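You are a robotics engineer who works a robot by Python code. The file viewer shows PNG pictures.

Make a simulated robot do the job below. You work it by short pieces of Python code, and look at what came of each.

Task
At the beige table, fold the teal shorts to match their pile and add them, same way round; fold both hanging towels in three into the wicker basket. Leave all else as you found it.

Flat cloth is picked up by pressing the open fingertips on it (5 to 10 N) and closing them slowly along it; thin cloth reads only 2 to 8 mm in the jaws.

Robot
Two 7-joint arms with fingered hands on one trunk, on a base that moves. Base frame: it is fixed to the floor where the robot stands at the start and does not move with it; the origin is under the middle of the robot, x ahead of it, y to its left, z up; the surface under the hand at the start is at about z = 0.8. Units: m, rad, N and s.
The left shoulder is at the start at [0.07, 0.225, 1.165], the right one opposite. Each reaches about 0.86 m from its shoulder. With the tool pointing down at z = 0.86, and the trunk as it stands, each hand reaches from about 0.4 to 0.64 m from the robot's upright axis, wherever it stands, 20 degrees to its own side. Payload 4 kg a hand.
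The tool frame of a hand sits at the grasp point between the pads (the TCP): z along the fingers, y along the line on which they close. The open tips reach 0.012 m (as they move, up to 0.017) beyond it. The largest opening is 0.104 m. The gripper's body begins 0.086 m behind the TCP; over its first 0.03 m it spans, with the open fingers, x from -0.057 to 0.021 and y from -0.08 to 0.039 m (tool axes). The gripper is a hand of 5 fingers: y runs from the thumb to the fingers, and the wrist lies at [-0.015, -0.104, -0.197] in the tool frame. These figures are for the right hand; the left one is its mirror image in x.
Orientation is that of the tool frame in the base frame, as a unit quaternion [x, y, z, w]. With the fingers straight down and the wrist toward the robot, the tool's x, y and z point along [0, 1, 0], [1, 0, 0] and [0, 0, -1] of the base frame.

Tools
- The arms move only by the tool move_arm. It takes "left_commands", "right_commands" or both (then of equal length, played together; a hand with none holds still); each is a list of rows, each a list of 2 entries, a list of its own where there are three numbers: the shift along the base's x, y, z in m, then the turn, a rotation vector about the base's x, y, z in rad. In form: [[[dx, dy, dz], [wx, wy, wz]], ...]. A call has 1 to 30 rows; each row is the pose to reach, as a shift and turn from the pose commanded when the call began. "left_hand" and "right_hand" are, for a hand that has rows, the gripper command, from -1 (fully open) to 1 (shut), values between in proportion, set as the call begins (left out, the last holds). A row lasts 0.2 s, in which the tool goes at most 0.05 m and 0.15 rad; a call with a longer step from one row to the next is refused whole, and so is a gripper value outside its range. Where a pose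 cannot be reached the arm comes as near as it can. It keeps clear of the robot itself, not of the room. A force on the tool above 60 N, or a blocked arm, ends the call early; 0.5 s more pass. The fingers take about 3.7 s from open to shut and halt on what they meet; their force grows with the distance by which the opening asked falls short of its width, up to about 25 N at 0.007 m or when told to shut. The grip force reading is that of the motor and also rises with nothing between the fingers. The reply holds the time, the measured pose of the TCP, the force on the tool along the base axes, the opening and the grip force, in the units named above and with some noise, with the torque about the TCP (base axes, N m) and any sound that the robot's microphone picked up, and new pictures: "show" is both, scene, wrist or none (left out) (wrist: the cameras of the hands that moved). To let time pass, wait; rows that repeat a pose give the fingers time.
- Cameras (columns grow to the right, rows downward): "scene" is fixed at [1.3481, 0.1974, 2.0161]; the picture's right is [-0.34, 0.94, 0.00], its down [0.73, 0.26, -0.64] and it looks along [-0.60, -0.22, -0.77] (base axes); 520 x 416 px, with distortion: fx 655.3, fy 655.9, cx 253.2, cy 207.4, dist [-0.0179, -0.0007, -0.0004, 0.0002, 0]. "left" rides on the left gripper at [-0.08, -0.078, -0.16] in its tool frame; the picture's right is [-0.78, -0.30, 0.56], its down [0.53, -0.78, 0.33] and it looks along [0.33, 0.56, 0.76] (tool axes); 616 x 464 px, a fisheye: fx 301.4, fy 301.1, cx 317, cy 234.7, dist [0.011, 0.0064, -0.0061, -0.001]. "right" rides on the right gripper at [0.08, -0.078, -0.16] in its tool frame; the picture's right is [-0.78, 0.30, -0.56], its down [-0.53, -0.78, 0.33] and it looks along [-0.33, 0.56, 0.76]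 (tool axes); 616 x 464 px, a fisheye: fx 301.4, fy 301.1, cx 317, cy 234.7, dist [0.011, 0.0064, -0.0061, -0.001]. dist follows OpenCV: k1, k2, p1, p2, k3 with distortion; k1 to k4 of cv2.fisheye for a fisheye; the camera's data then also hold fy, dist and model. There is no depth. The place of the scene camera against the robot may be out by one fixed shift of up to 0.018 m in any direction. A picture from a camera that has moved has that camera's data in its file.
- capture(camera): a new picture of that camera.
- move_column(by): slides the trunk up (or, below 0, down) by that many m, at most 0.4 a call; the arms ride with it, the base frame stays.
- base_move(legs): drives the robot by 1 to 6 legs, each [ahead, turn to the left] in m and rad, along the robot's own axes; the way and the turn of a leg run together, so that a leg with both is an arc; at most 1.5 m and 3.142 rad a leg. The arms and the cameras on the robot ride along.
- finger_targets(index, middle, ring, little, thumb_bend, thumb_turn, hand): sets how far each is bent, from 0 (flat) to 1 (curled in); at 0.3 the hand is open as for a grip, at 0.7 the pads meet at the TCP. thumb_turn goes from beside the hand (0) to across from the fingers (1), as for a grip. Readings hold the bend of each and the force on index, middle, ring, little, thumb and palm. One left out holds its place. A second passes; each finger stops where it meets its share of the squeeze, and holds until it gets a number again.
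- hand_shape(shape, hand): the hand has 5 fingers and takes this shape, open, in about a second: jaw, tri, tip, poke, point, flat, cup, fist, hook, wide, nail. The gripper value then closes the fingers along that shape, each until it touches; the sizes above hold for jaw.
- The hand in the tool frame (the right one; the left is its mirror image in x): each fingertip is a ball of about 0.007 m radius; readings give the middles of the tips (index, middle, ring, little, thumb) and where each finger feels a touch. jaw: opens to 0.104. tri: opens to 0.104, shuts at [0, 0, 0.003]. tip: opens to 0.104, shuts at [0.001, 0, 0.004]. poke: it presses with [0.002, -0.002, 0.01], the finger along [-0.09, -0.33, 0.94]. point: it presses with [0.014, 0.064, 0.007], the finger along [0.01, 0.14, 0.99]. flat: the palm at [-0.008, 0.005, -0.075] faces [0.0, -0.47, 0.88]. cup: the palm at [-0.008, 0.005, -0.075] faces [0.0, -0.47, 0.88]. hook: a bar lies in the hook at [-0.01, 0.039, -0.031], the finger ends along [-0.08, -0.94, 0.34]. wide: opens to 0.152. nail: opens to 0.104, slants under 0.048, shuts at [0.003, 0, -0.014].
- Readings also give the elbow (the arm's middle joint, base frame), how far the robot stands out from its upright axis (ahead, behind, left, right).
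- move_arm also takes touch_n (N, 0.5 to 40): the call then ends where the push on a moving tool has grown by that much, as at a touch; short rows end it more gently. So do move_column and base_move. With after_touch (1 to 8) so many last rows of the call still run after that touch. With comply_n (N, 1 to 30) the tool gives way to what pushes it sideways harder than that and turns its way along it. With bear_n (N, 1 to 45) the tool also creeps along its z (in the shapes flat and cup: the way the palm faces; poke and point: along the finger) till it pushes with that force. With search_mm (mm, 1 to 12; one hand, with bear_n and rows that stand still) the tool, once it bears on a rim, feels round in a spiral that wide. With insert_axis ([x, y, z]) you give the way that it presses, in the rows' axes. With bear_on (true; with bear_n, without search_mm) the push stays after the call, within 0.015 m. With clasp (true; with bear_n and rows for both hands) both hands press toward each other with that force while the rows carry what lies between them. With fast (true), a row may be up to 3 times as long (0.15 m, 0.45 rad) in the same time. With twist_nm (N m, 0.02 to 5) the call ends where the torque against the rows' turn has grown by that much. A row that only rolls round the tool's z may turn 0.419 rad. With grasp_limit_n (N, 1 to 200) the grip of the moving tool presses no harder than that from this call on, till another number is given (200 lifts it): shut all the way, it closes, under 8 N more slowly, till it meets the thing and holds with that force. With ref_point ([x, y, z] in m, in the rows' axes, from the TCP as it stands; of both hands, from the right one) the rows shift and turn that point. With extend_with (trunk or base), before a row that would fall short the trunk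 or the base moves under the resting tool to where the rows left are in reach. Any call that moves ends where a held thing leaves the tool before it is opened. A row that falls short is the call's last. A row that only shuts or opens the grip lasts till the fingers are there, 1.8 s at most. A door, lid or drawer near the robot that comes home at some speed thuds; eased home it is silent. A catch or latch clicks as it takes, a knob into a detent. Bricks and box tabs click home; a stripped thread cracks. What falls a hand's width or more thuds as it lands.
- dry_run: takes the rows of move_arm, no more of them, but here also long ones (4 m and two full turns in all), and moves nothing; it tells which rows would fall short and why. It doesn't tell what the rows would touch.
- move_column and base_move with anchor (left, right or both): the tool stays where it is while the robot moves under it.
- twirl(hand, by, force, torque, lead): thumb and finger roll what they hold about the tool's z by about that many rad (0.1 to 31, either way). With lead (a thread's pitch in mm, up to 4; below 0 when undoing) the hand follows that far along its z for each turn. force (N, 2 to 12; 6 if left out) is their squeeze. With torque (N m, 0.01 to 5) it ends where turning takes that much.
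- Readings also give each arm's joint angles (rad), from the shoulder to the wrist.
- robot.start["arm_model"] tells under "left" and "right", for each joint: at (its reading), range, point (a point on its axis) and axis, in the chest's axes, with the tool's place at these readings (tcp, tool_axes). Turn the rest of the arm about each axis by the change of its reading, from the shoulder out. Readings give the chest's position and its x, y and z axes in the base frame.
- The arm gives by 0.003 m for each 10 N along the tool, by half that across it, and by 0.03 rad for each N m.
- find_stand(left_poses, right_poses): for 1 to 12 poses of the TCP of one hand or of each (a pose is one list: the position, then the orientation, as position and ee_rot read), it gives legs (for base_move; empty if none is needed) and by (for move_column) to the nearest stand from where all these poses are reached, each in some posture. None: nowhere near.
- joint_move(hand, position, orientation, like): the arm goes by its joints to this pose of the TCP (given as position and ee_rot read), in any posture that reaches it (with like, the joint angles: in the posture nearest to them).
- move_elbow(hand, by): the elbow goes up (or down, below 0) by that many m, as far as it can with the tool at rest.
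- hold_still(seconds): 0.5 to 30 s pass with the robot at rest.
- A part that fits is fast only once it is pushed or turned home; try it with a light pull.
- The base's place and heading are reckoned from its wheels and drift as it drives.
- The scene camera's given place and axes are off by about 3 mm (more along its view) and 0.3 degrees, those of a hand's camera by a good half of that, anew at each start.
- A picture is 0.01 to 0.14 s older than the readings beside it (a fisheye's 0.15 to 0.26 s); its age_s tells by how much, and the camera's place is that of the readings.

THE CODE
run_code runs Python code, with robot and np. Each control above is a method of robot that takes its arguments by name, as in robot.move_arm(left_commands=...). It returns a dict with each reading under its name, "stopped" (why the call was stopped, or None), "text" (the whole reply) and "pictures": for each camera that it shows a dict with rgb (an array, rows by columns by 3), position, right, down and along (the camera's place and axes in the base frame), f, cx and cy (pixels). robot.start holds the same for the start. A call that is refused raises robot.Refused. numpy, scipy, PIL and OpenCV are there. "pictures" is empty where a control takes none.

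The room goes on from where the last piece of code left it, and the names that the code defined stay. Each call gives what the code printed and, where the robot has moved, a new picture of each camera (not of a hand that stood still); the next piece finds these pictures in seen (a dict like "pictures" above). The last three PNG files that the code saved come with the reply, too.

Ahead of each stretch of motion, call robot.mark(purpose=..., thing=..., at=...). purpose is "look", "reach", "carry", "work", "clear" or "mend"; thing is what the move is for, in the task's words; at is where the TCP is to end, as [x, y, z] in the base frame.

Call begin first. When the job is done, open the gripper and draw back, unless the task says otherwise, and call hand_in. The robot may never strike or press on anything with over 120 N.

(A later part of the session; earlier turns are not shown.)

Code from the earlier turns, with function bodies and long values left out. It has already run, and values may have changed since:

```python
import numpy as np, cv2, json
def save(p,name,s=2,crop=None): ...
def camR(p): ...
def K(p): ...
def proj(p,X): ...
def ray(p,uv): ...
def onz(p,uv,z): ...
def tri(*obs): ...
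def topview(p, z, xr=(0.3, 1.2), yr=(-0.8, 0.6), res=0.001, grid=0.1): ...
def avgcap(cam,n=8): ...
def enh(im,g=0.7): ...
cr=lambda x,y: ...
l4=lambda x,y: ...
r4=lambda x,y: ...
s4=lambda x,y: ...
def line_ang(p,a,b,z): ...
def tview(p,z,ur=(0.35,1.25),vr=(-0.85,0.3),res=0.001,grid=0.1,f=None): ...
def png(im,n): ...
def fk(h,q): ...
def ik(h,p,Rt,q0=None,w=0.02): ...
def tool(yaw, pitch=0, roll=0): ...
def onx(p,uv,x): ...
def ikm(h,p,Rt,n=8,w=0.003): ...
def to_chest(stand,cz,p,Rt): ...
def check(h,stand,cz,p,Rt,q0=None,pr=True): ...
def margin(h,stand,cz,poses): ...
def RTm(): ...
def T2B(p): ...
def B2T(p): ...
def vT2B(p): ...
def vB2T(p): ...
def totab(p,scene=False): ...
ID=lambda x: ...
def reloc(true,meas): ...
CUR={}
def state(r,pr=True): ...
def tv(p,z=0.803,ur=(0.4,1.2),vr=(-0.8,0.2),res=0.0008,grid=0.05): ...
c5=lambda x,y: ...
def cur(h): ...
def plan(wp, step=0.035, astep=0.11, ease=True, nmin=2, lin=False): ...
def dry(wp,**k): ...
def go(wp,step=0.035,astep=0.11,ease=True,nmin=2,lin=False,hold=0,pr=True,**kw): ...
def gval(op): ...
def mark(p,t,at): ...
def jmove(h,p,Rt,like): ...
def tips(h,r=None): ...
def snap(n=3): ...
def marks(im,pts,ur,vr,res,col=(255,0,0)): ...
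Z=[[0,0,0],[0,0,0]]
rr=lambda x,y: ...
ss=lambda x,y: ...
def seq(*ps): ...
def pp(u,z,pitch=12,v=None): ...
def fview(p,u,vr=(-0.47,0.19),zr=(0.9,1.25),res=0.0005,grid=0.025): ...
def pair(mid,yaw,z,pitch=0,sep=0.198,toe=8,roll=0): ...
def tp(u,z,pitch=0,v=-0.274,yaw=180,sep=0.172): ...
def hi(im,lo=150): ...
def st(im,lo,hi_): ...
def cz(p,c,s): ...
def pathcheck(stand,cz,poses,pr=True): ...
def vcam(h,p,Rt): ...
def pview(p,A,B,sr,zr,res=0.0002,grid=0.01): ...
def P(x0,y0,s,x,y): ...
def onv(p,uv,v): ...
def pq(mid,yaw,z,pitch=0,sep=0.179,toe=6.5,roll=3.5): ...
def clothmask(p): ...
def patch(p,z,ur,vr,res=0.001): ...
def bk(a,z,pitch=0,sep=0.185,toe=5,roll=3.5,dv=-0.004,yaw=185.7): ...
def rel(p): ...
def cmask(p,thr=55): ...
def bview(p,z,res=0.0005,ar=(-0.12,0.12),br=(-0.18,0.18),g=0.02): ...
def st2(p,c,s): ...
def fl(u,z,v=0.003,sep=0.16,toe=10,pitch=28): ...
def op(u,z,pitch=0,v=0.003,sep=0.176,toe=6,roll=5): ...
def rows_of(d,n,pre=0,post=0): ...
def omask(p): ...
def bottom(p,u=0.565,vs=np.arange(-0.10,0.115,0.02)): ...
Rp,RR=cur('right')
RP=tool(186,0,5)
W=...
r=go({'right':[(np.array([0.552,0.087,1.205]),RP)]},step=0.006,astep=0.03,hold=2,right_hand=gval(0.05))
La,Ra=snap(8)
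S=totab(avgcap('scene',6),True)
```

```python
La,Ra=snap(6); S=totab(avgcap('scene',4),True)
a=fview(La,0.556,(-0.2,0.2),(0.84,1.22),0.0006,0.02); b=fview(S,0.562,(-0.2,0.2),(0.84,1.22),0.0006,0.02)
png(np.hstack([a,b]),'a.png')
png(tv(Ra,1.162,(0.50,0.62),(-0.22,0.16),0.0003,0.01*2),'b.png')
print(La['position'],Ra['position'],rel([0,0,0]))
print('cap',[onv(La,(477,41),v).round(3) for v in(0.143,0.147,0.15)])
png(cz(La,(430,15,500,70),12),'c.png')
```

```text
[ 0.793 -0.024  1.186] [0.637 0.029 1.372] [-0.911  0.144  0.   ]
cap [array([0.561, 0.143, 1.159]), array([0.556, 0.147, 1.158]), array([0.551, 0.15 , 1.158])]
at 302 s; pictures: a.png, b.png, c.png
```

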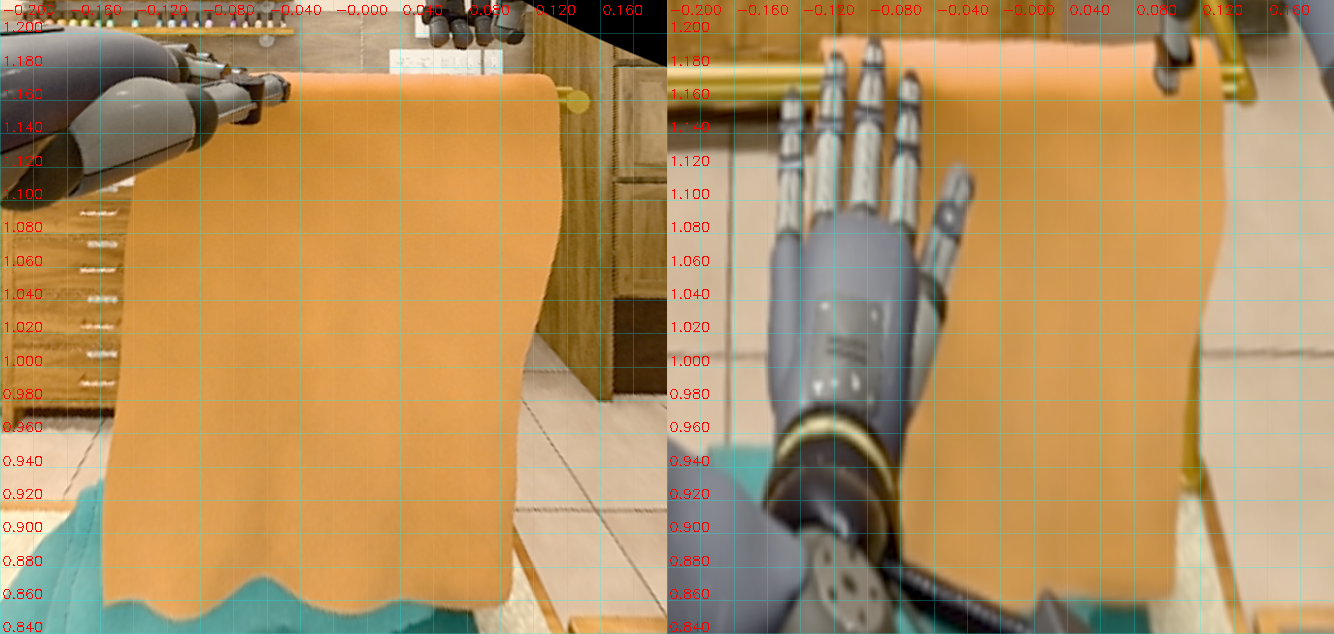

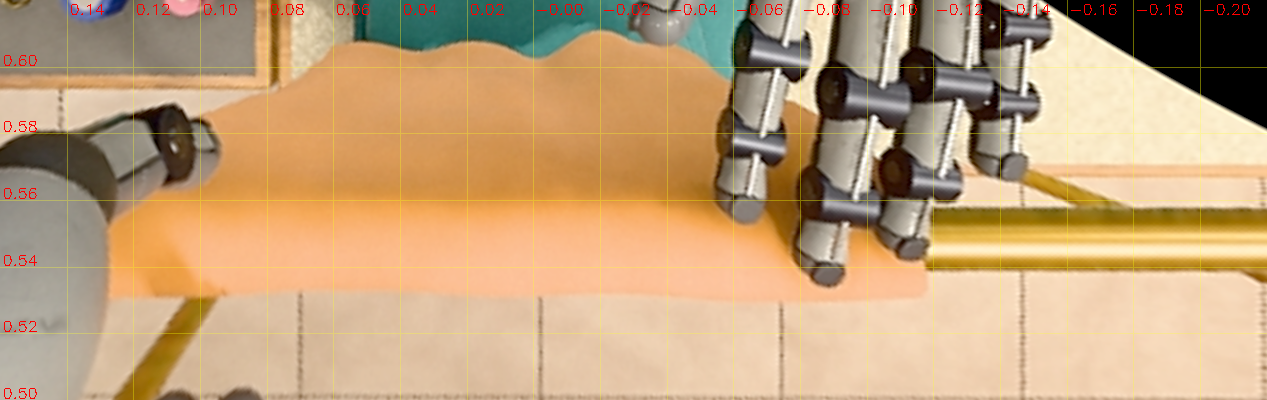

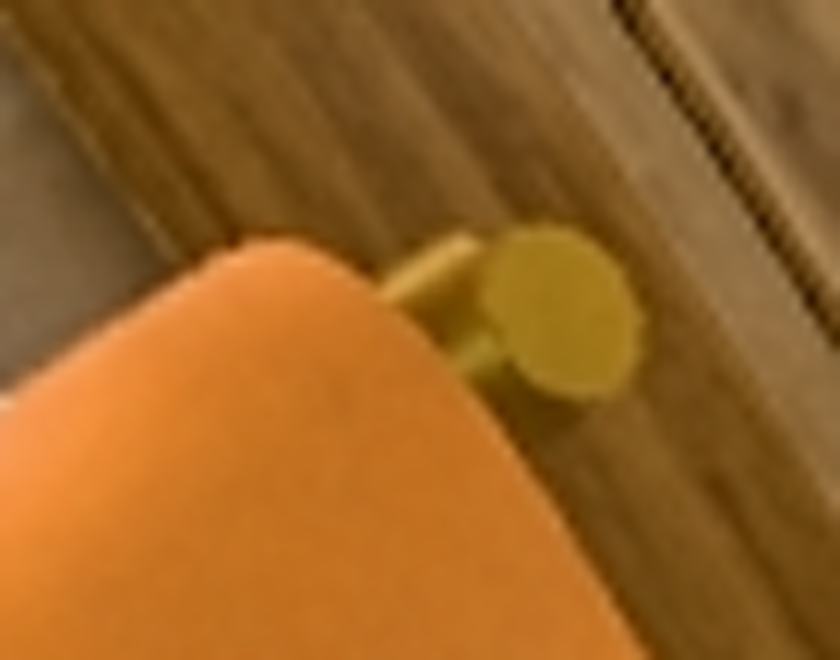

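```python
png(np.hstack([cz(La,(370,270,570,420),4),cz(Ra,(80,220,280,370),4)]),'a.png')
mL=omask(La); 
hsv=cv2.cvtColor(Ra['rgb'],cv2.COLOR_RGB2HSV); mR=((hsv[...,0]>6)&(hsv[...,0]<20)&(hsv[...,1]>120)&(hsv[...,2]>130)).astype(np.uint8)
for v in np.arange(-0.08,0.101,0.015):
    # last point of the flap in each view as a function of u; the crossing gives the edge
    us=np.arange(0.535,0.60,0.001); zl=[];zr=[]
    for u in us:
        zs=np.arange(1.0,0.78,-0.001); X=np.c_[np.full_like(zs,u),np.full_like(zs,v),zs]
        for p,m,o in((La,mL,zl),(Ra,mR,zr)):
            uv=proj(p,X).round().astype(int); ins=m[np.clip(uv[:,1],0,463),np.clip(uv[:,0],0,615)]
            o.append(zs[np.argmax(ins==0)] if (ins==0).any() else 0.78)
    d=np.abs(np.array(zl)-np.array(zr)); k=d.argmin(); print(round(v,3),round(us[k],3),round(zl[k],3),round(d[k],3))
```

```text
-0.08 0.573 0.874 0.003
-0.065 0.565 0.873 0.002
-0.05 0.555 0.872 0.001
-0.035 0.555 0.872 0.004
-0.02 0.562 0.87 0.003
-0.005 0.565 0.867 0.002
0.01 0.566 0.867 0.0
0.025 0.562 0.866 0.0
0.04 0.56 0.867 0.001
0.055 0.562 0.867 0.003
0.07 0.566 0.87 0.002
0.085 0.566 0.87 0.0
0.1 0.581 1.0 0.0
at 302 s; pictures: a.png
```

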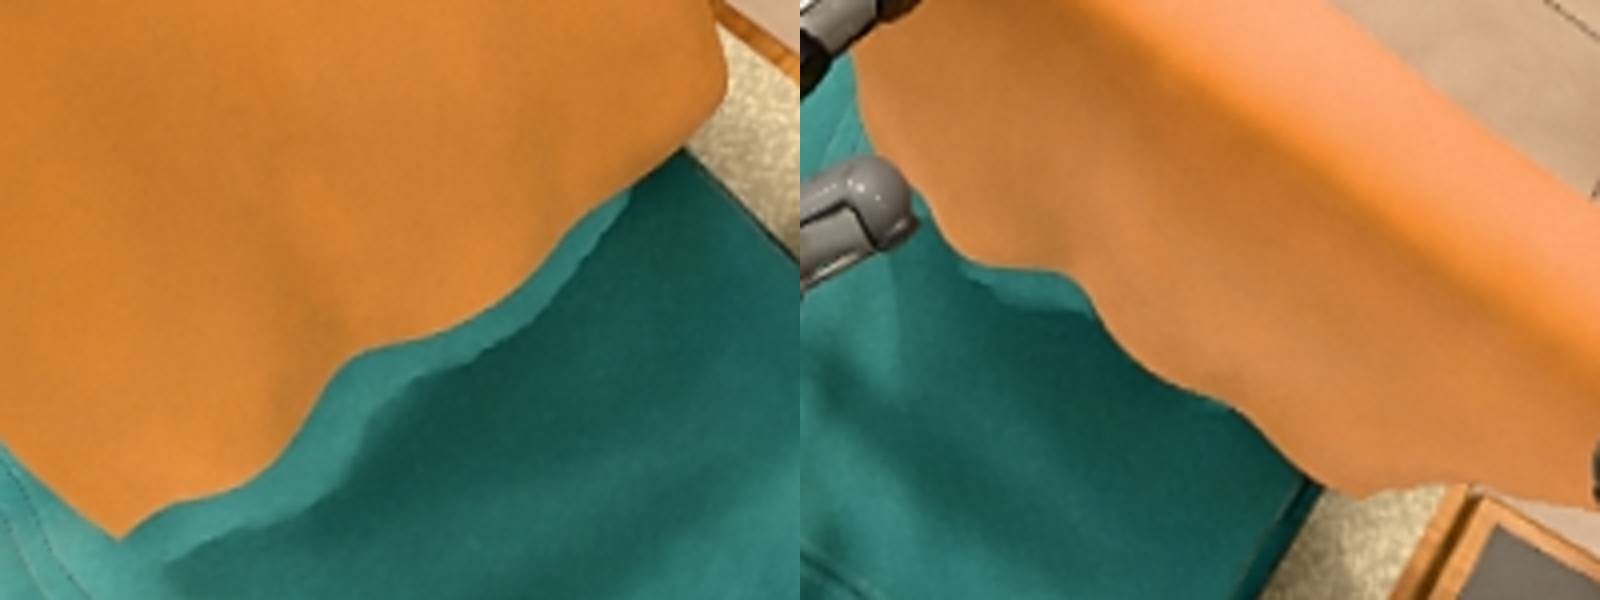

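```python
UB2,ZB2=0.548,1.160
RP=tool(185,0,4)
r=go({'right':[(np.array([UB2+0.005+0.020,0.090,ZB2+0.0173+0.005+0.006]),RP)]},step=0.008,hold=1,right_hand=gval(0.024))
print(tips('right').round(3).tolist())
p,_=cur('right')
r=go({'right':[(p-[0,0,0.005],RP)]},step=0.002,hold=3,bear_n=4)
print(tips('right').round(3).tolist(),tips('left').round(3).tolist())
La,Ra=snap(3); png(np.hstack([cz(La,(330,0,500,130),5),cz(Ra,(230,220,400,350),5)]),'a.png')
```

```text
base [  1.213  -0.249 171.737] chest z 1.245 stopped None t 303.1
  left [ 0.627 -0.078  1.101] F [-1.8  0.1  4.9] gap 0.0 gf 0.1 ff [0.0, 0.1, 0.0, 0.0, 0.0, 0.1] q [ 1.8   0.05 -1.94  1.72  0.48 -1.46  1.93] elb [ 0.79 -0.41  1.31]
  right [0.572 0.091 1.188] F [-0.6  0.4  0.5] gap 0.0245 gf 0.1 ff [0.1, 0.0, 0.0, 0.0, 0.1, 0.0] q [ 1.56  0.68 -1.08  1.25  1.28 -1.39  0.29] elb [0.94 0.21 1.25]
[[0.555, 0.082, 1.184], [0.551, 0.099, 1.183], [0.55, 0.117, 1.186], [0.546, 0.131, 1.196], [0.59, 0.092, 1.186]]
base [  1.213  -0.249 171.737] chest z 1.245 stopped None t 304.9
  left [ 0.629 -0.078  1.101] F [-1.2  0.5  3.6] gap 0.0 gf 0.1 ff [0.0, 0.0, 0.0, 0.1, 0.0, 0.1] q [ 1.8   0.05 -1.94  1.72  0.48 -1.46  1.93] elb [ 0.79 -0.41  1.31]
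  right [0.574 0.09  1.182] F [1.2 0.5 3.3] gap 0.0238 gf 0.0 ff [0.1, 0.0, 0.1, 0.0, 0.0, 0.1] q [ 1.54  0.69 -1.08  1.28  1.26 -1.37  0.31] elb [0.94 0.22 1.25]
[[0.556, 0.081, 1.179], [0.554, 0.099, 1.177], [0.552, 0.116, 1.181], [0.548, 0.13, 1.191], [0.594, 0.09, 1.179]] [[0.567, -0.057, 1.173], [0.552, -0.076, 1.177], [0.558, -0.098, 1.177], [0.579, -0.125, 1.177], [0.616, -0.034, 1.171]]
at 305 s; pictures: scene, right, a.png
```

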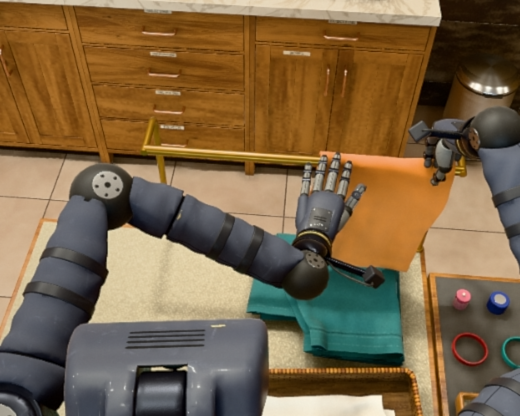

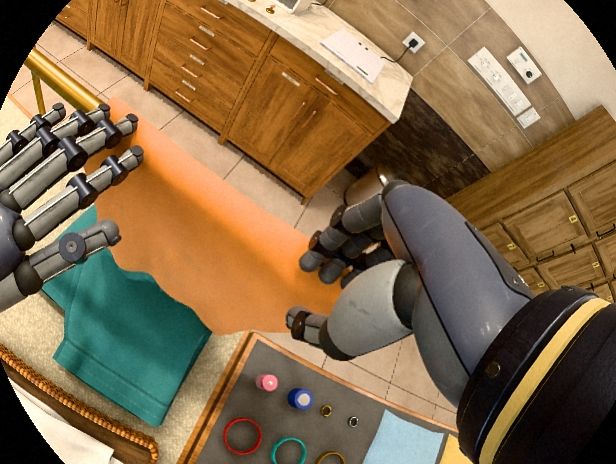

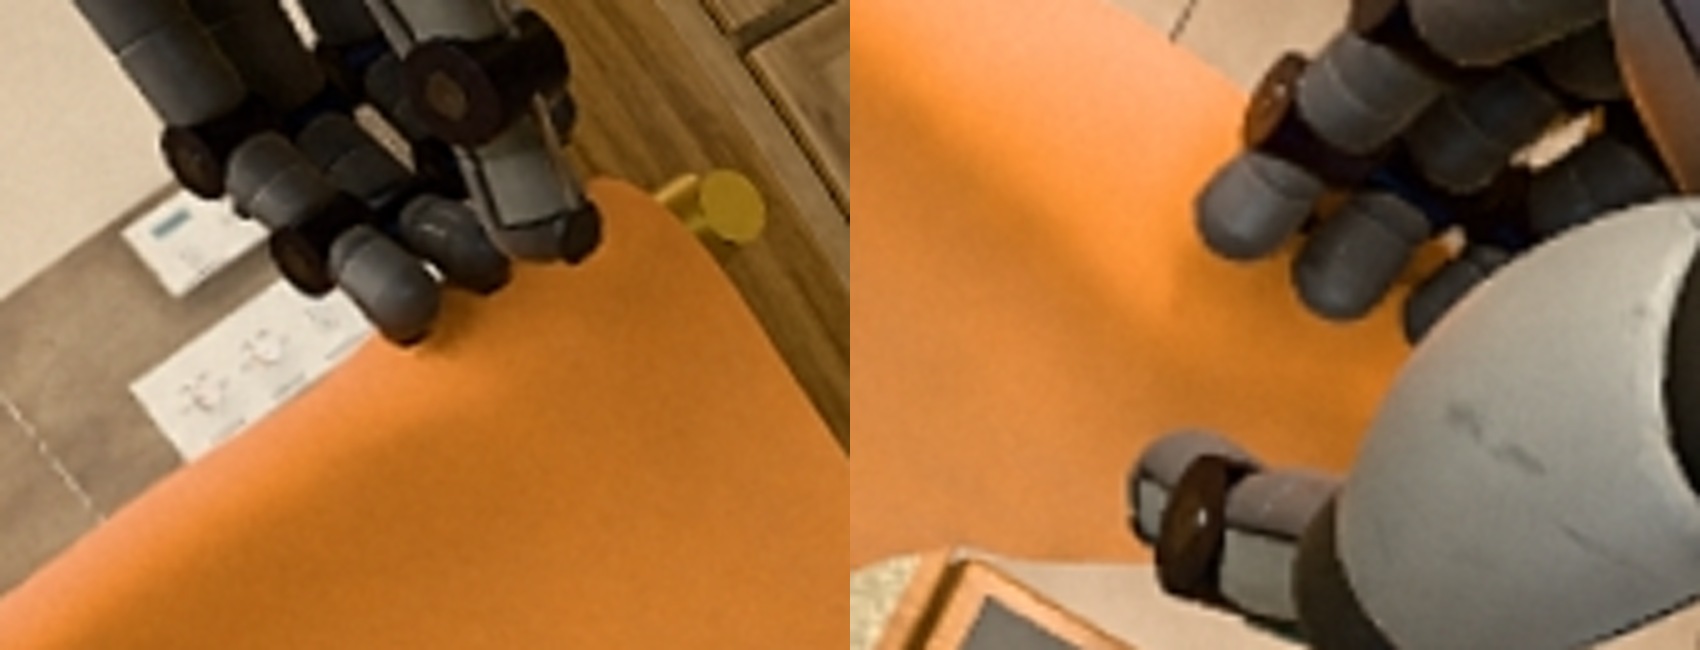

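```python
mark('work','orange towel',np.array([UB2,0.09,1.166]))
def arc_rows(x0,x1,n,R_=0.018):
    a0,a1=np.arcsin(x0/R_),np.arcsin(x1/R_); aa=np.linspace(a0,a1,n+1)[1:]
    return [[vT2B(np.array([R_*np.sin(a)-x0,0,R_*(np.cos(a)-np.cos(a0))])).tolist(),[0,0,0]] for a in aa]
rr=arc_rows(0.006,-0.011,10); rr+=[rr[-1]]*2
r=robot.move_arm(left_commands=rows_of([-0.013,0,0.001],10,0,2),right_commands=rr,bear_n=4,bear_on=True); state(r)
print(tips('right').round(3).tolist(),tips('left').round(3).tolist())
def edge3(La,Ra,vs=np.arange(-0.08,0.101,0.015)):
    mL=omask(La); hsv=cv2.cvtColor(Ra['rgb'],cv2.COLOR_RGB2HSV); mR=((hsv[...,0]>6)&(hsv[...,0]<20)&(hsv[...,1]>120)&(hsv[...,2]>130)).astype(np.uint8); out=[]
    for v in vs:
        us=np.arange(0.535,0.60,0.001); zl=[];zr=[]
        for u in us:
            zs=np.arange(1.0,0.78,-0.001); X=np.c_[np.full_like(zs,u),np.full_like(zs,v),zs]
            for p,m,o in((La,mL,zl),(Ra,mR,zr)):
                uv=proj(p,X).round().astype(int); ins=m[np.clip(uv[:,1],0,463),np.clip(uv[:,0],0,615)]
                o.append(zs[np.argmax(ins==0)] if (ins==0).any() else 0.78)
        d=np.abs(np.array(zl)-np.array(zr))+(np.array(zl)>0.97); k=d.argmin(); out.append((round(v,3),round(us[k],3),round(zl[k],3)))
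    return np.array(out).T
La,Ra=snap(5); print(edge3(La,Ra)); save(La,'l.png',1.5); save(Ra,'r.png',1.5)
```

```text
base [  1.213  -0.249 171.737] chest z 1.245 stopped None t 308.1
  left [ 0.613 -0.079  1.101] F [-2.3  1.4  4.4] gap 0.0 gf 0.0 ff [0.1, 0.0, 0.0, 0.0, 0.0, 0.0] q [ 1.8   0.06 -1.94  1.68  0.49 -1.42  1.9 ] elb [ 0.79 -0.42  1.31]
  right [0.554 0.09  1.177] F [-2.1  0.5  3. ] gap 0.0252 gf 0.0 ff [0.0, 0.0, 0.0, 0.1, 0.0, 0.0] q [ 1.55  0.64 -1.08  1.18  1.25 -1.36  0.27] elb [0.93 0.2  1.25]
[[0.536, 0.082, 1.173], [0.533, 0.099, 1.172], [0.532, 0.116, 1.175], [0.529, 0.13, 1.186], [0.575, 0.09, 1.174]] [[0.551, -0.056, 1.179], [0.537, -0.076, 1.177], [0.544, -0.1, 1.179], [0.563, -0.125, 1.176], [0.6, -0.035, 1.171]]
[[-0.08  -0.065 -0.05  -0.035 -0.02  -0.005  0.01   0.025  0.04   0.055  0.07   0.085  0.1  ]
 [ 0.573  0.573  0.568  0.563  0.563  0.565  0.566  0.564  0.561  0.56   0.562  0.564  0.564]
 [ 0.9    0.899  0.901  0.899  0.897  0.893  0.893  0.891  0.892  0.891  0.892  0.891  0.896]]
at 309 s; pictures: scene, right, left, l.png, r.png
```

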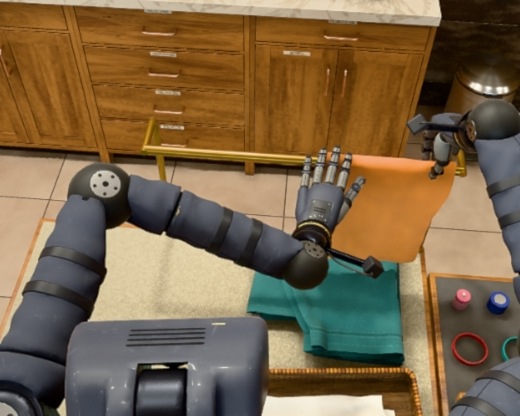

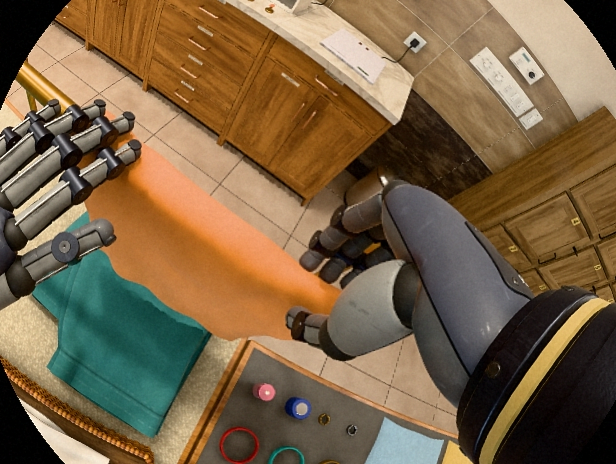

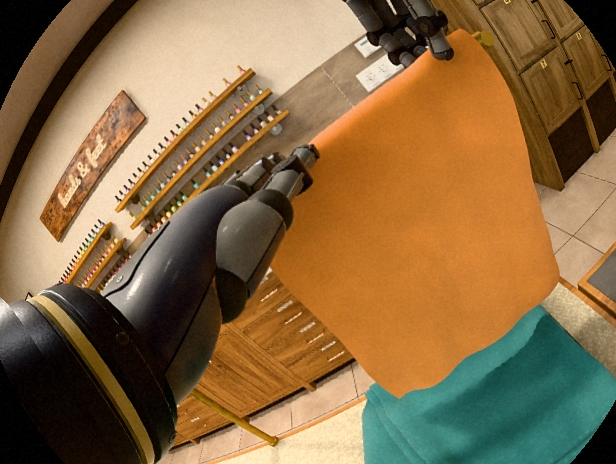

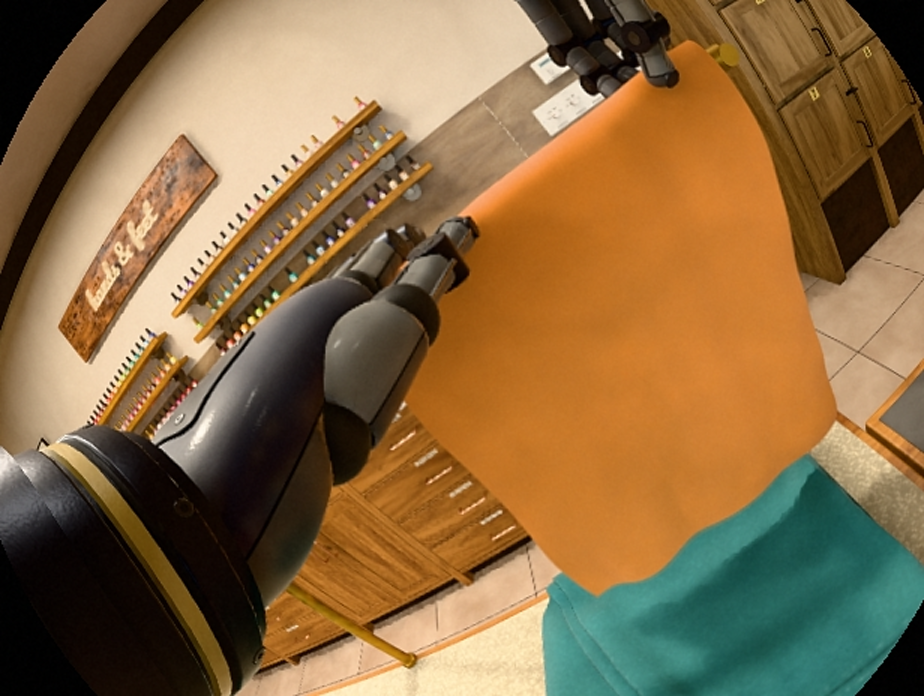

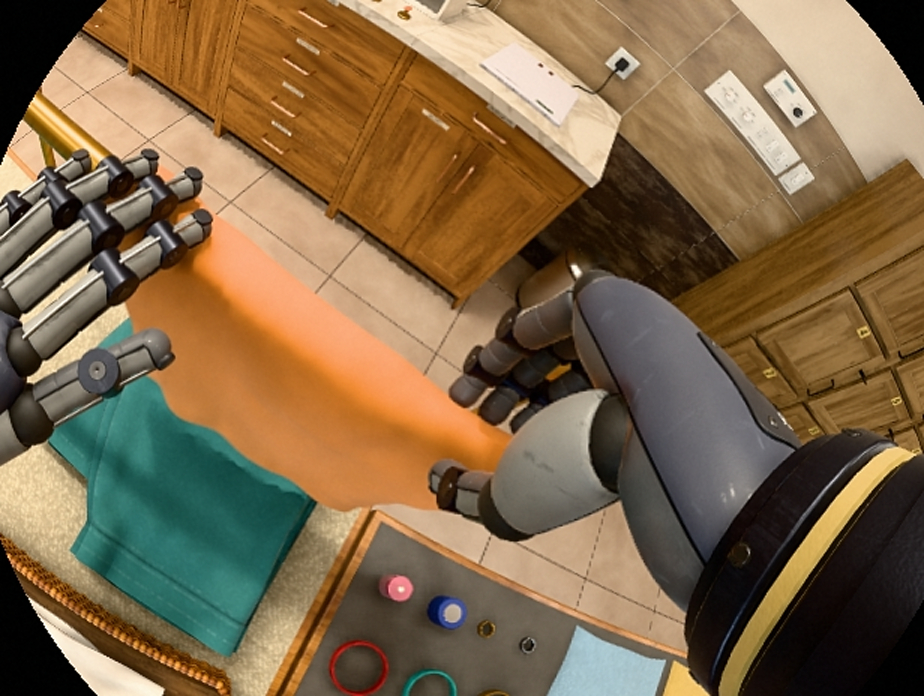

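```python
mark('reach','orange towel',np.array([UB2,0.09,1.164]))
p,_=cur('right')
d1=np.array([UB2+0.001,0.09,1.177])-p; d2=np.array([UB2,0.09,1.164])-p
rows=[[vT2B(d1*k/3).tolist(),[0,0,0]] for k in(1,2,3)]+[[vT2B(d1+(d2-d1)*k/3).tolist(),[0,0,0]] for k in(1,2,3)]
r=robot.move_arm(right_commands=rows,right_hand=gval(0.042)); state(r)
print(tips('right').round(3).tolist())
r=robot.move_arm(right_commands=[Z]*7,right_hand=1,grasp_limit_n=8); state(r)
print(tips('right').round(3).tolist())
La,Ra=snap(3); png(np.hstack([cz(La,(350,0,520,130),5),cz(Ra,(230,220,400,350),5)]),'a.png')
```

```text
base [  1.213  -0.249 171.737] chest z 1.245 stopped None t 311.6
  left [ 0.614 -0.079  1.103] F [-1.7  0.2  3.7] gap 0.0959 gf 0.1 ff [0.0, 0.0, 0.1, 0.0, 0.0, 0.0] q [ 1.8   0.06 -1.93  1.69  0.49 -1.42  1.9 ] elb [ 0.79 -0.42  1.31]
  right [0.549 0.091 1.163] F [ 0.1 -0.8  0.3] gap 0.0425 gf 0.1 ff [0.0, 0.1, 0.0, 0.0, 0.0, 0.1] q [ 1.52  0.63 -1.08  1.16  1.24 -1.33  0.26] elb [0.93 0.2  1.24]
[[0.521, 0.082, 1.16], [0.521, 0.099, 1.158], [0.518, 0.116, 1.161], [0.515, 0.132, 1.172], [0.578, 0.093, 1.159]]
base [  1.213  -0.249 171.737] chest z 1.245 stopped None t 314.9
  left [ 0.613 -0.079  1.103] F [-0.8 -0.8  4. ] gap 0.0959 gf 0.1 ff [0.0, 0.0, 0.0, 0.0, 0.0, 0.0] q [ 1.8   0.06 -1.93  1.69  0.49 -1.42  1.9 ] elb [ 0.79 -0.42  1.31]
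  right [0.547 0.09  1.164] F [-5.6  0.6  1.8] gap 0.0119 gf 8.5 ff [0.0, 0.0, 0.0, 0.0, 0.1, 0.0] q [ 1.53  0.63 -1.08  1.16  1.24 -1.33  0.25] elb [0.93 0.2  1.24]
[[0.531, 0.082, 1.159], [0.531, 0.1, 1.159], [0.53, 0.117, 1.162], [0.535, 0.133, 1.174], [0.566, 0.091, 1.16]]
at 315 s; pictures: scene, right, left, a.png
```

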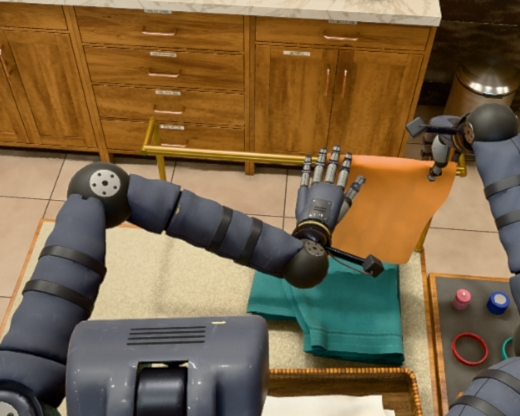

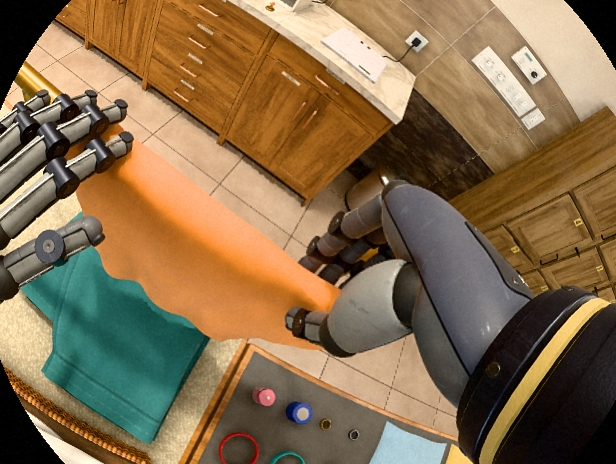

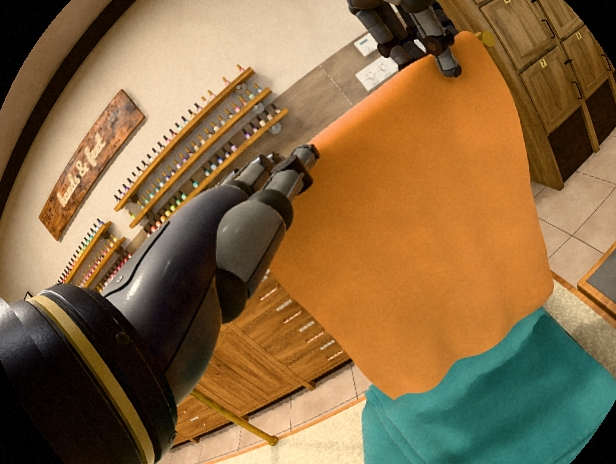

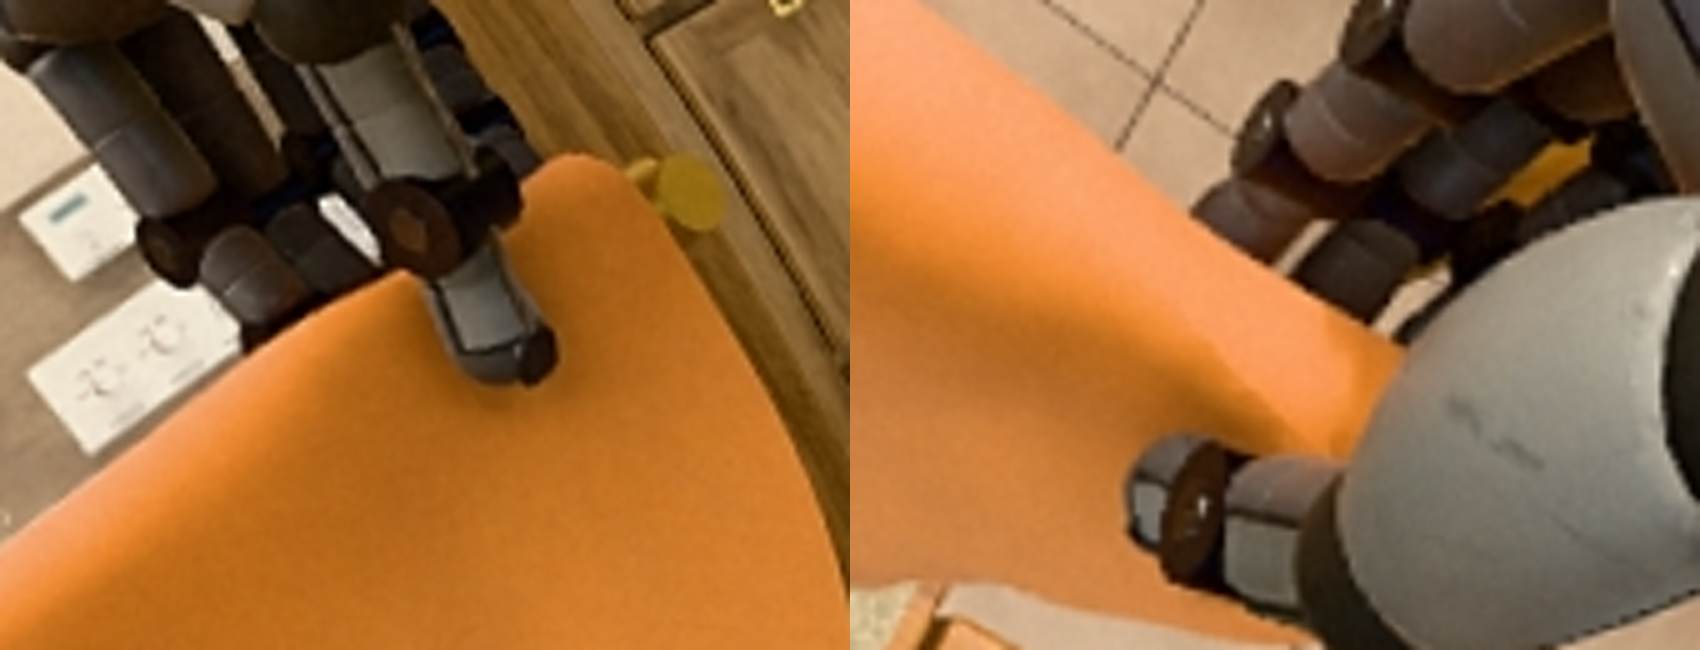

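```python
Lp,LR=cur('left')
LP=tool(174,0,-6); pL=np.array([UB2,-0.081,1.164])
Rp,RR=cur('right'); print('cams',(pL+LP@[-0.08,-0.078,-0.16])-(Rp+RR@[0.08,-0.078,-0.16]))
mark('reach','orange towel',pL)
W={'left':[(Lp+[0,0,0.025],LR),(np.array([0.592,-0.083,1.18]),tool(171,20,-3)),(np.array([0.56,-0.083,1.212]),tool(173,7,-6))]}
dry(W)
r=go(W,step=0.025)
r=robot.hand_shape(shape='jaw',hand='left'); state(r,False)
r=go({'left':[(pL+[0.001,0,0.028],LP)]},step=0.006,astep=0.03,hold=1,left_hand=gval(0.042))
print(tips('left').round(3).tolist())
La,Ra=snap(4); S=totab(avgcap('scene',4),True); print(bottom(S)); print(bottom(La)); save(La,'l.png',1.5); save(Ra,'r.png',1.5)
png(cz(S,(290,90,490,280),5),'a.png')
```

```text
cams [ 0.001 -0.055  0.002]
6 rows: every row is in reach
base [  1.213  -0.249 171.737] chest z 1.245 stopped None t 318.0
  left [ 0.561 -0.083  1.211] F [-1.2 -0.  -1. ] gap 0.0 gf 0.0 ff [0.0, 0.0, 0.1, 0.0, 0.1, 0.1] q [ 1.9   0.07 -1.62  1.15  1.23 -1.26  1.21] elb [ 0.8  -0.42  1.35]
  right [0.547 0.09  1.164] F [-5.6  0.6  1.7] gap 0.0116 gf 7.9 ff [0.1, 0.0, 0.2, 0.0, 0.0, 0.1] q [ 1.53  0.63 -1.08  1.16  1.24 -1.33  0.25] elb [0.93 0.2  1.24]
base [  1.213  -0.249 171.737] chest z 1.245 stopped None t 320.7
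  left [ 0.549 -0.081  1.192] F [-2.2 -0.3  1.7] gap 0.0401 gf 0.2 ff [0.1, 0.0, 0.1, 0.1, 0.0, 0.1] q [ 1.86 -0.01 -1.6   0.96  1.31 -1.3   1.09] elb [ 0.8  -0.39  1.34]
  right [0.547 0.09  1.164] F [-4.6  0.   2.3] gap 0.0116 gf 8.2 ff [0.1, 0.0, 0.0, 0.0, 0.0, 0.0] q [ 1.53  0.63 -1.08  1.16  1.24 -1.33  0.25] elb [0.93 0.2  1.24]
[[0.524, -0.072, 1.188], [0.521, -0.088, 1.186], [0.518, -0.106, 1.189], [0.514, -0.122, 1.2], [0.576, -0.083, 1.189]]
[0.886 0.874 0.884 0.898 0.887 0.878 0.877 0.891 0.89  0.885 0.892]
[0.934 0.856 0.898 0.957 0.923 0.883 0.905 0.956 0.935 0.921 0.987]
at 321 s; pictures: scene, left, l.png, r.png, a.png
```

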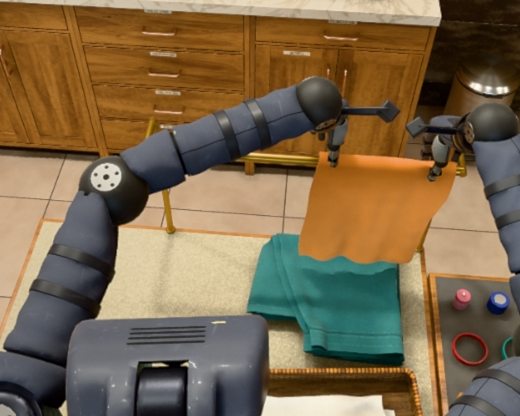

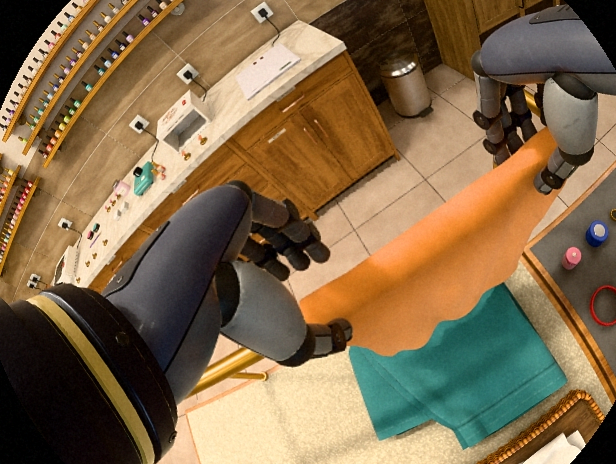

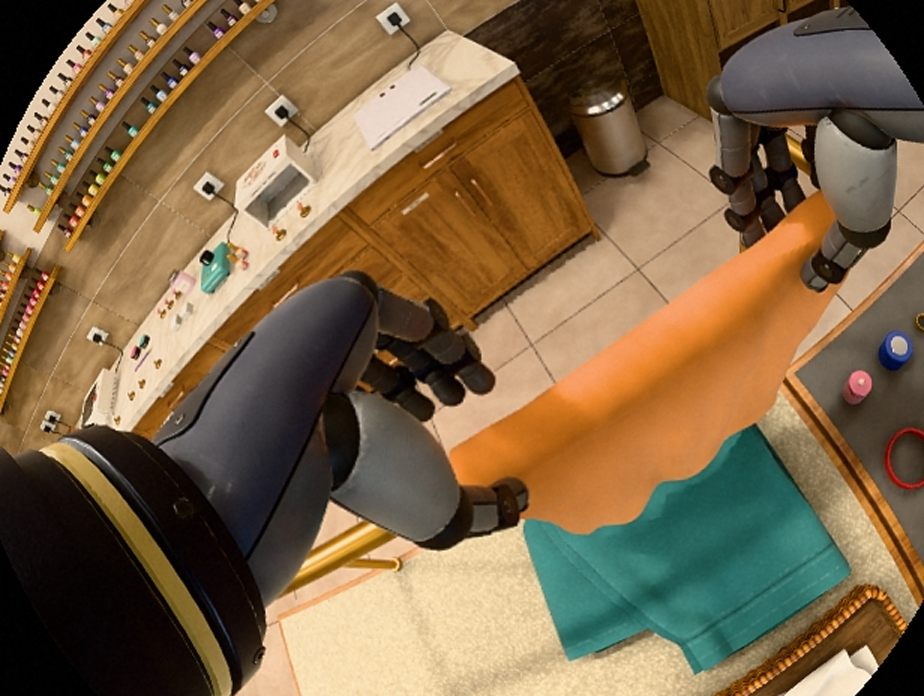

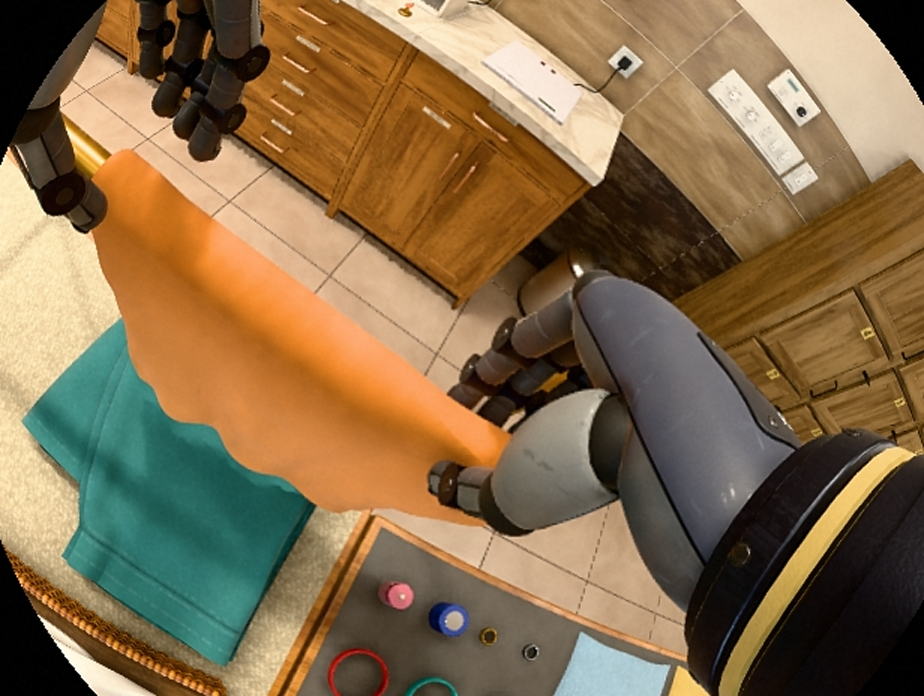

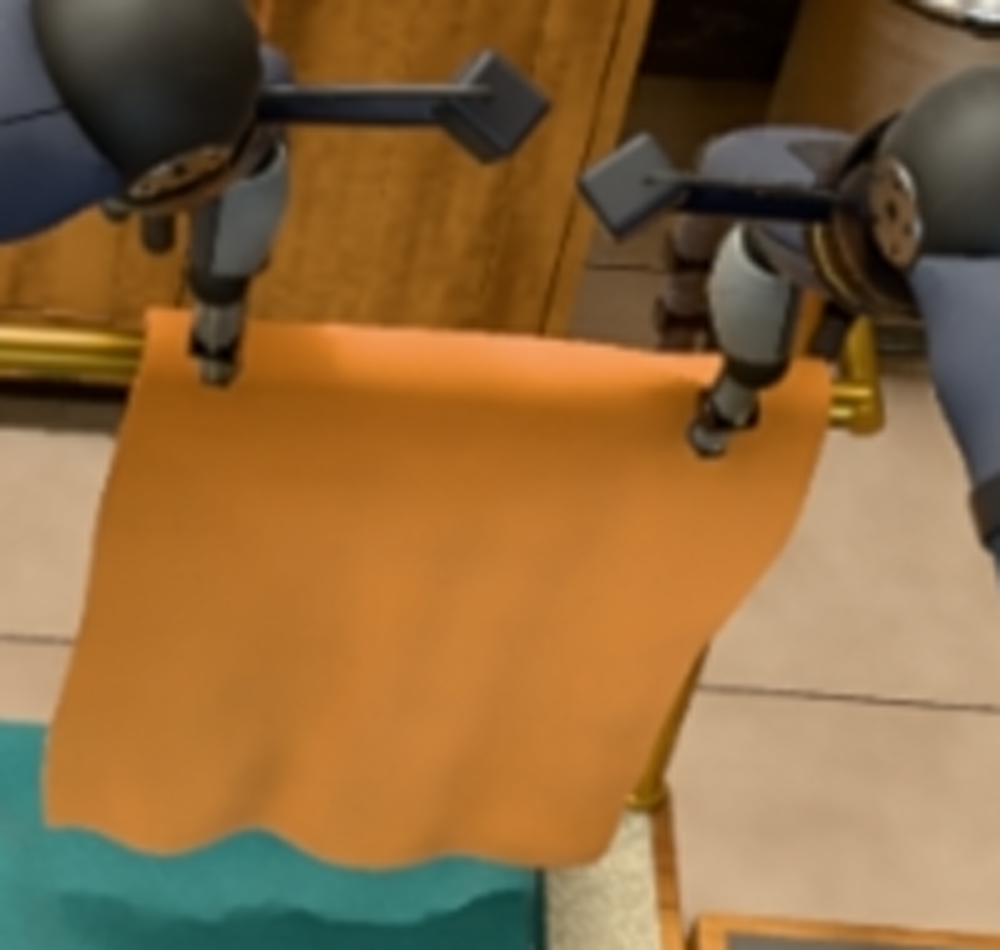

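```python
r=go({'left':[(pL,LP)]},step=0.008)
r=robot.move_arm(left_commands=[Z]*7,left_hand=1,grasp_limit_n=8); state(r)
print(tips('left').round(3).tolist())
mark('carry','orange towel',bk(-0.08,1.14,13)['right'][0])
up=[[[0,0,0.0013*k],[0,0,0]] for k in range(1,17)]
r=robot.move_arm(left_commands=up,right_commands=up,grasp_limit_n=15); state(r)
print(tips('left').round(3).tolist(),tips('right').round(3).tolist())
La,Ra=snap(4); save(La,'l.png',1.5); save(Ra,'r.png',1.5)
```

```text
base [  1.213  -0.249 171.737] chest z 1.245 stopped None t 321.9
  left [ 0.548 -0.081  1.164] F [-1.4  1.1  1.1] gap 0.0422 gf 0.1 ff [0.1, 0.1, 0.0, 0.1, 0.0, 0.0] q [ 1.81  0.01 -1.61  1.    1.27 -1.27  1.12] elb [ 0.8  -0.4   1.32]
  right [0.547 0.09  1.164] F [-4.5  0.5  2.3] gap 0.0116 gf 8.1 ff [0.1, 0.0, 0.1, 0.1, 0.0, 0.0] q [ 1.53  0.63 -1.08  1.16  1.24 -1.33  0.25] elb [0.93 0.2  1.24]
base [  1.213  -0.249 171.737] chest z 1.245 stopped None t 324.9
  left [ 0.546 -0.082  1.165] F [-5.   0.9  2. ] gap 0.0173 gf 7.8 ff [0.0, 0.0, 0.1, 0.0, 0.0, 0.1] q [ 1.82  0.01 -1.61  0.99  1.27 -1.26  1.12] elb [ 0.8  -0.4   1.32]
  right [0.546 0.09  1.164] F [-4.   0.2  2.6] gap 0.0116 gf 8.2 ff [0.0, 0.1, 0.0, 0.0, 0.1, 0.0] q [ 1.53  0.63 -1.08  1.16  1.24 -1.33  0.25] elb [0.93 0.2  1.24]
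[[0.53, -0.073, 1.162], [0.529, -0.09, 1.158], [0.53, -0.108, 1.16], [0.531, -0.124, 1.173], [0.567, -0.083, 1.162]]
base [  1.213  -0.249 171.737] chest z 1.244 stopped None t 328.4
  left [ 0.548 -0.081  1.186] F [-2.7  2.3 -1.2] gap 0.0099 gf 15.0 ff [0.1, 0.0, 0.0, 0.0, 0.0, 0.0] q [ 1.86 -0.01 -1.62  0.96  1.32 -1.28  1.09] elb [ 0.8  -0.4   1.34]
  right [0.549 0.09  1.183] F [-0.7 -0.3 -1. ] gap 0.0088 gf 15.1 ff [0.0, 0.0, 0.1, 0.0, 0.1, 0.0] q [ 1.56  0.62 -1.07  1.14  1.25 -1.37  0.25] elb [0.92 0.2  1.25]
[[0.538, -0.073, 1.183], [0.538, -0.09, 1.182], [0.54, -0.106, 1.184], [0.536, -0.123, 1.193], [0.555, -0.078, 1.185]] [[0.539, 0.082, 1.179], [0.538, 0.1, 1.179], [0.539, 0.116, 1.182], [0.539, 0.132, 1.192], [0.557, 0.089, 1.182]]
at 329 s; pictures: scene, right, left, l.png, r.png
```

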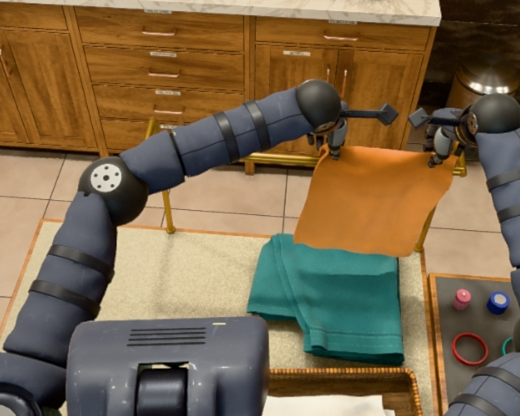

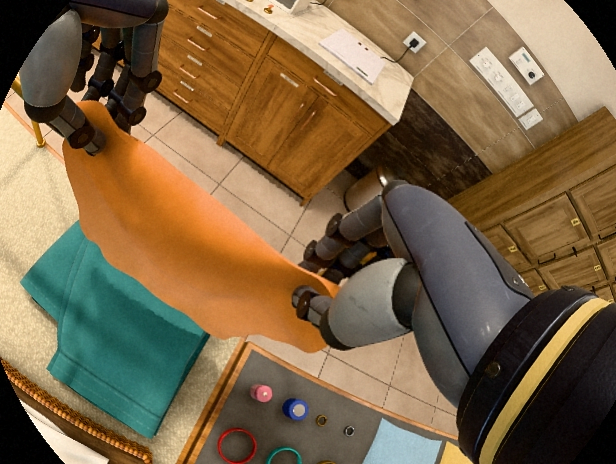

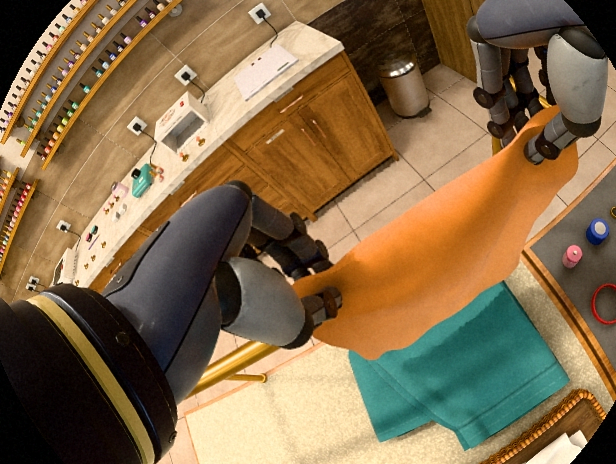

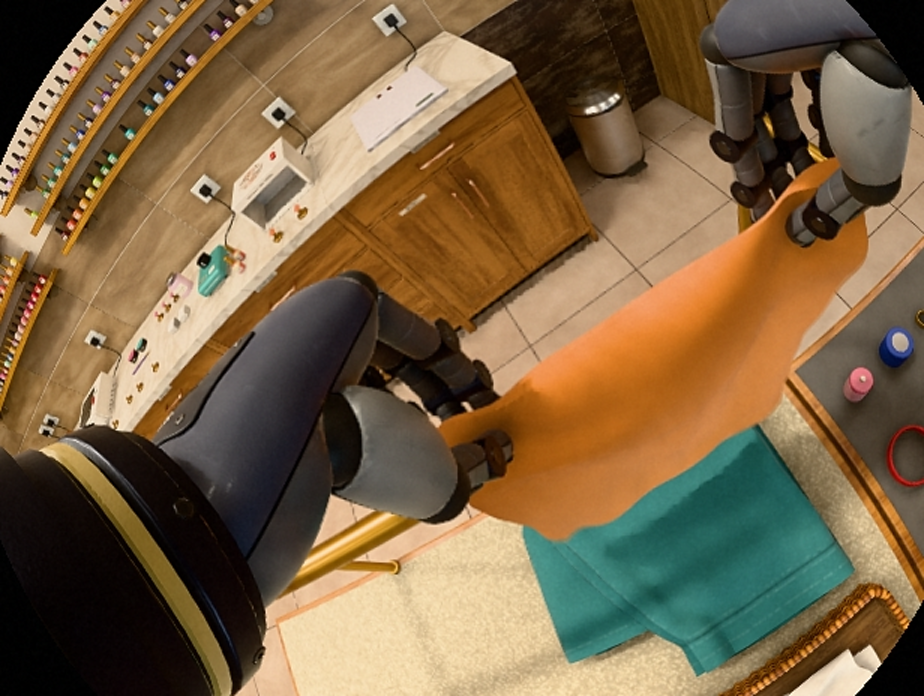

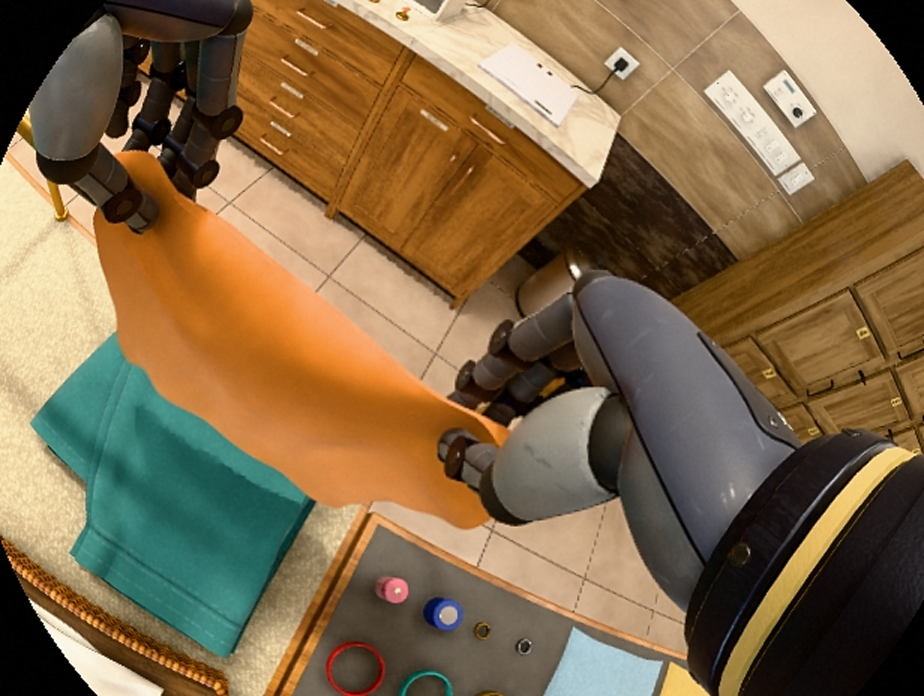

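```python
def oq(u,v,z,yaw=180,pitch=0,sep=0.174): return pair((u,v),yaw,z,pitch,sep,5.5,5)
W=seq(oq(0.556,0.004,1.235,180,3,0.172),oq(0.585,-0.004,1.30,181,10,0.173),oq(0.618,-0.016,1.32,183,14))
dry(W)
r=go(W,step=0.014)
S=totab(avgcap('scene',1),True); png(cz(S,(260,30,500,280),3),'a.png')
print([CUR['r'][h+'_finger_gap'] for h in('left','right')])
```

```text
6 rows: every row is in reach
base [  1.213  -0.249 171.737] chest z 1.245 stopped None t 333.5
  left [ 0.622 -0.103  1.32 ] F [-2.6  1.6 -0.6] gap 0.0085 gf 15.0 ff [0.0, 0.0, 0.0, 0.0, 0.1, 0.0] q [ 2.12  0.11 -1.56  1.35  1.24 -1.48  1.36] elb [ 0.83 -0.44  1.42]
  right [0.613 0.071 1.32 ] F [-1.  -1.1 -0.6] gap 0.0054 gf 14.7 ff [0.1, 0.0, 0.1, 0.0, 0.0, 0.1] q [ 1.68  0.77 -0.94  1.46  1.32 -1.42  0.36] elb [0.96 0.23 1.28]
[0.0085, 0.0054]
at 334 s; pictures: scene, right, left, a.png
```

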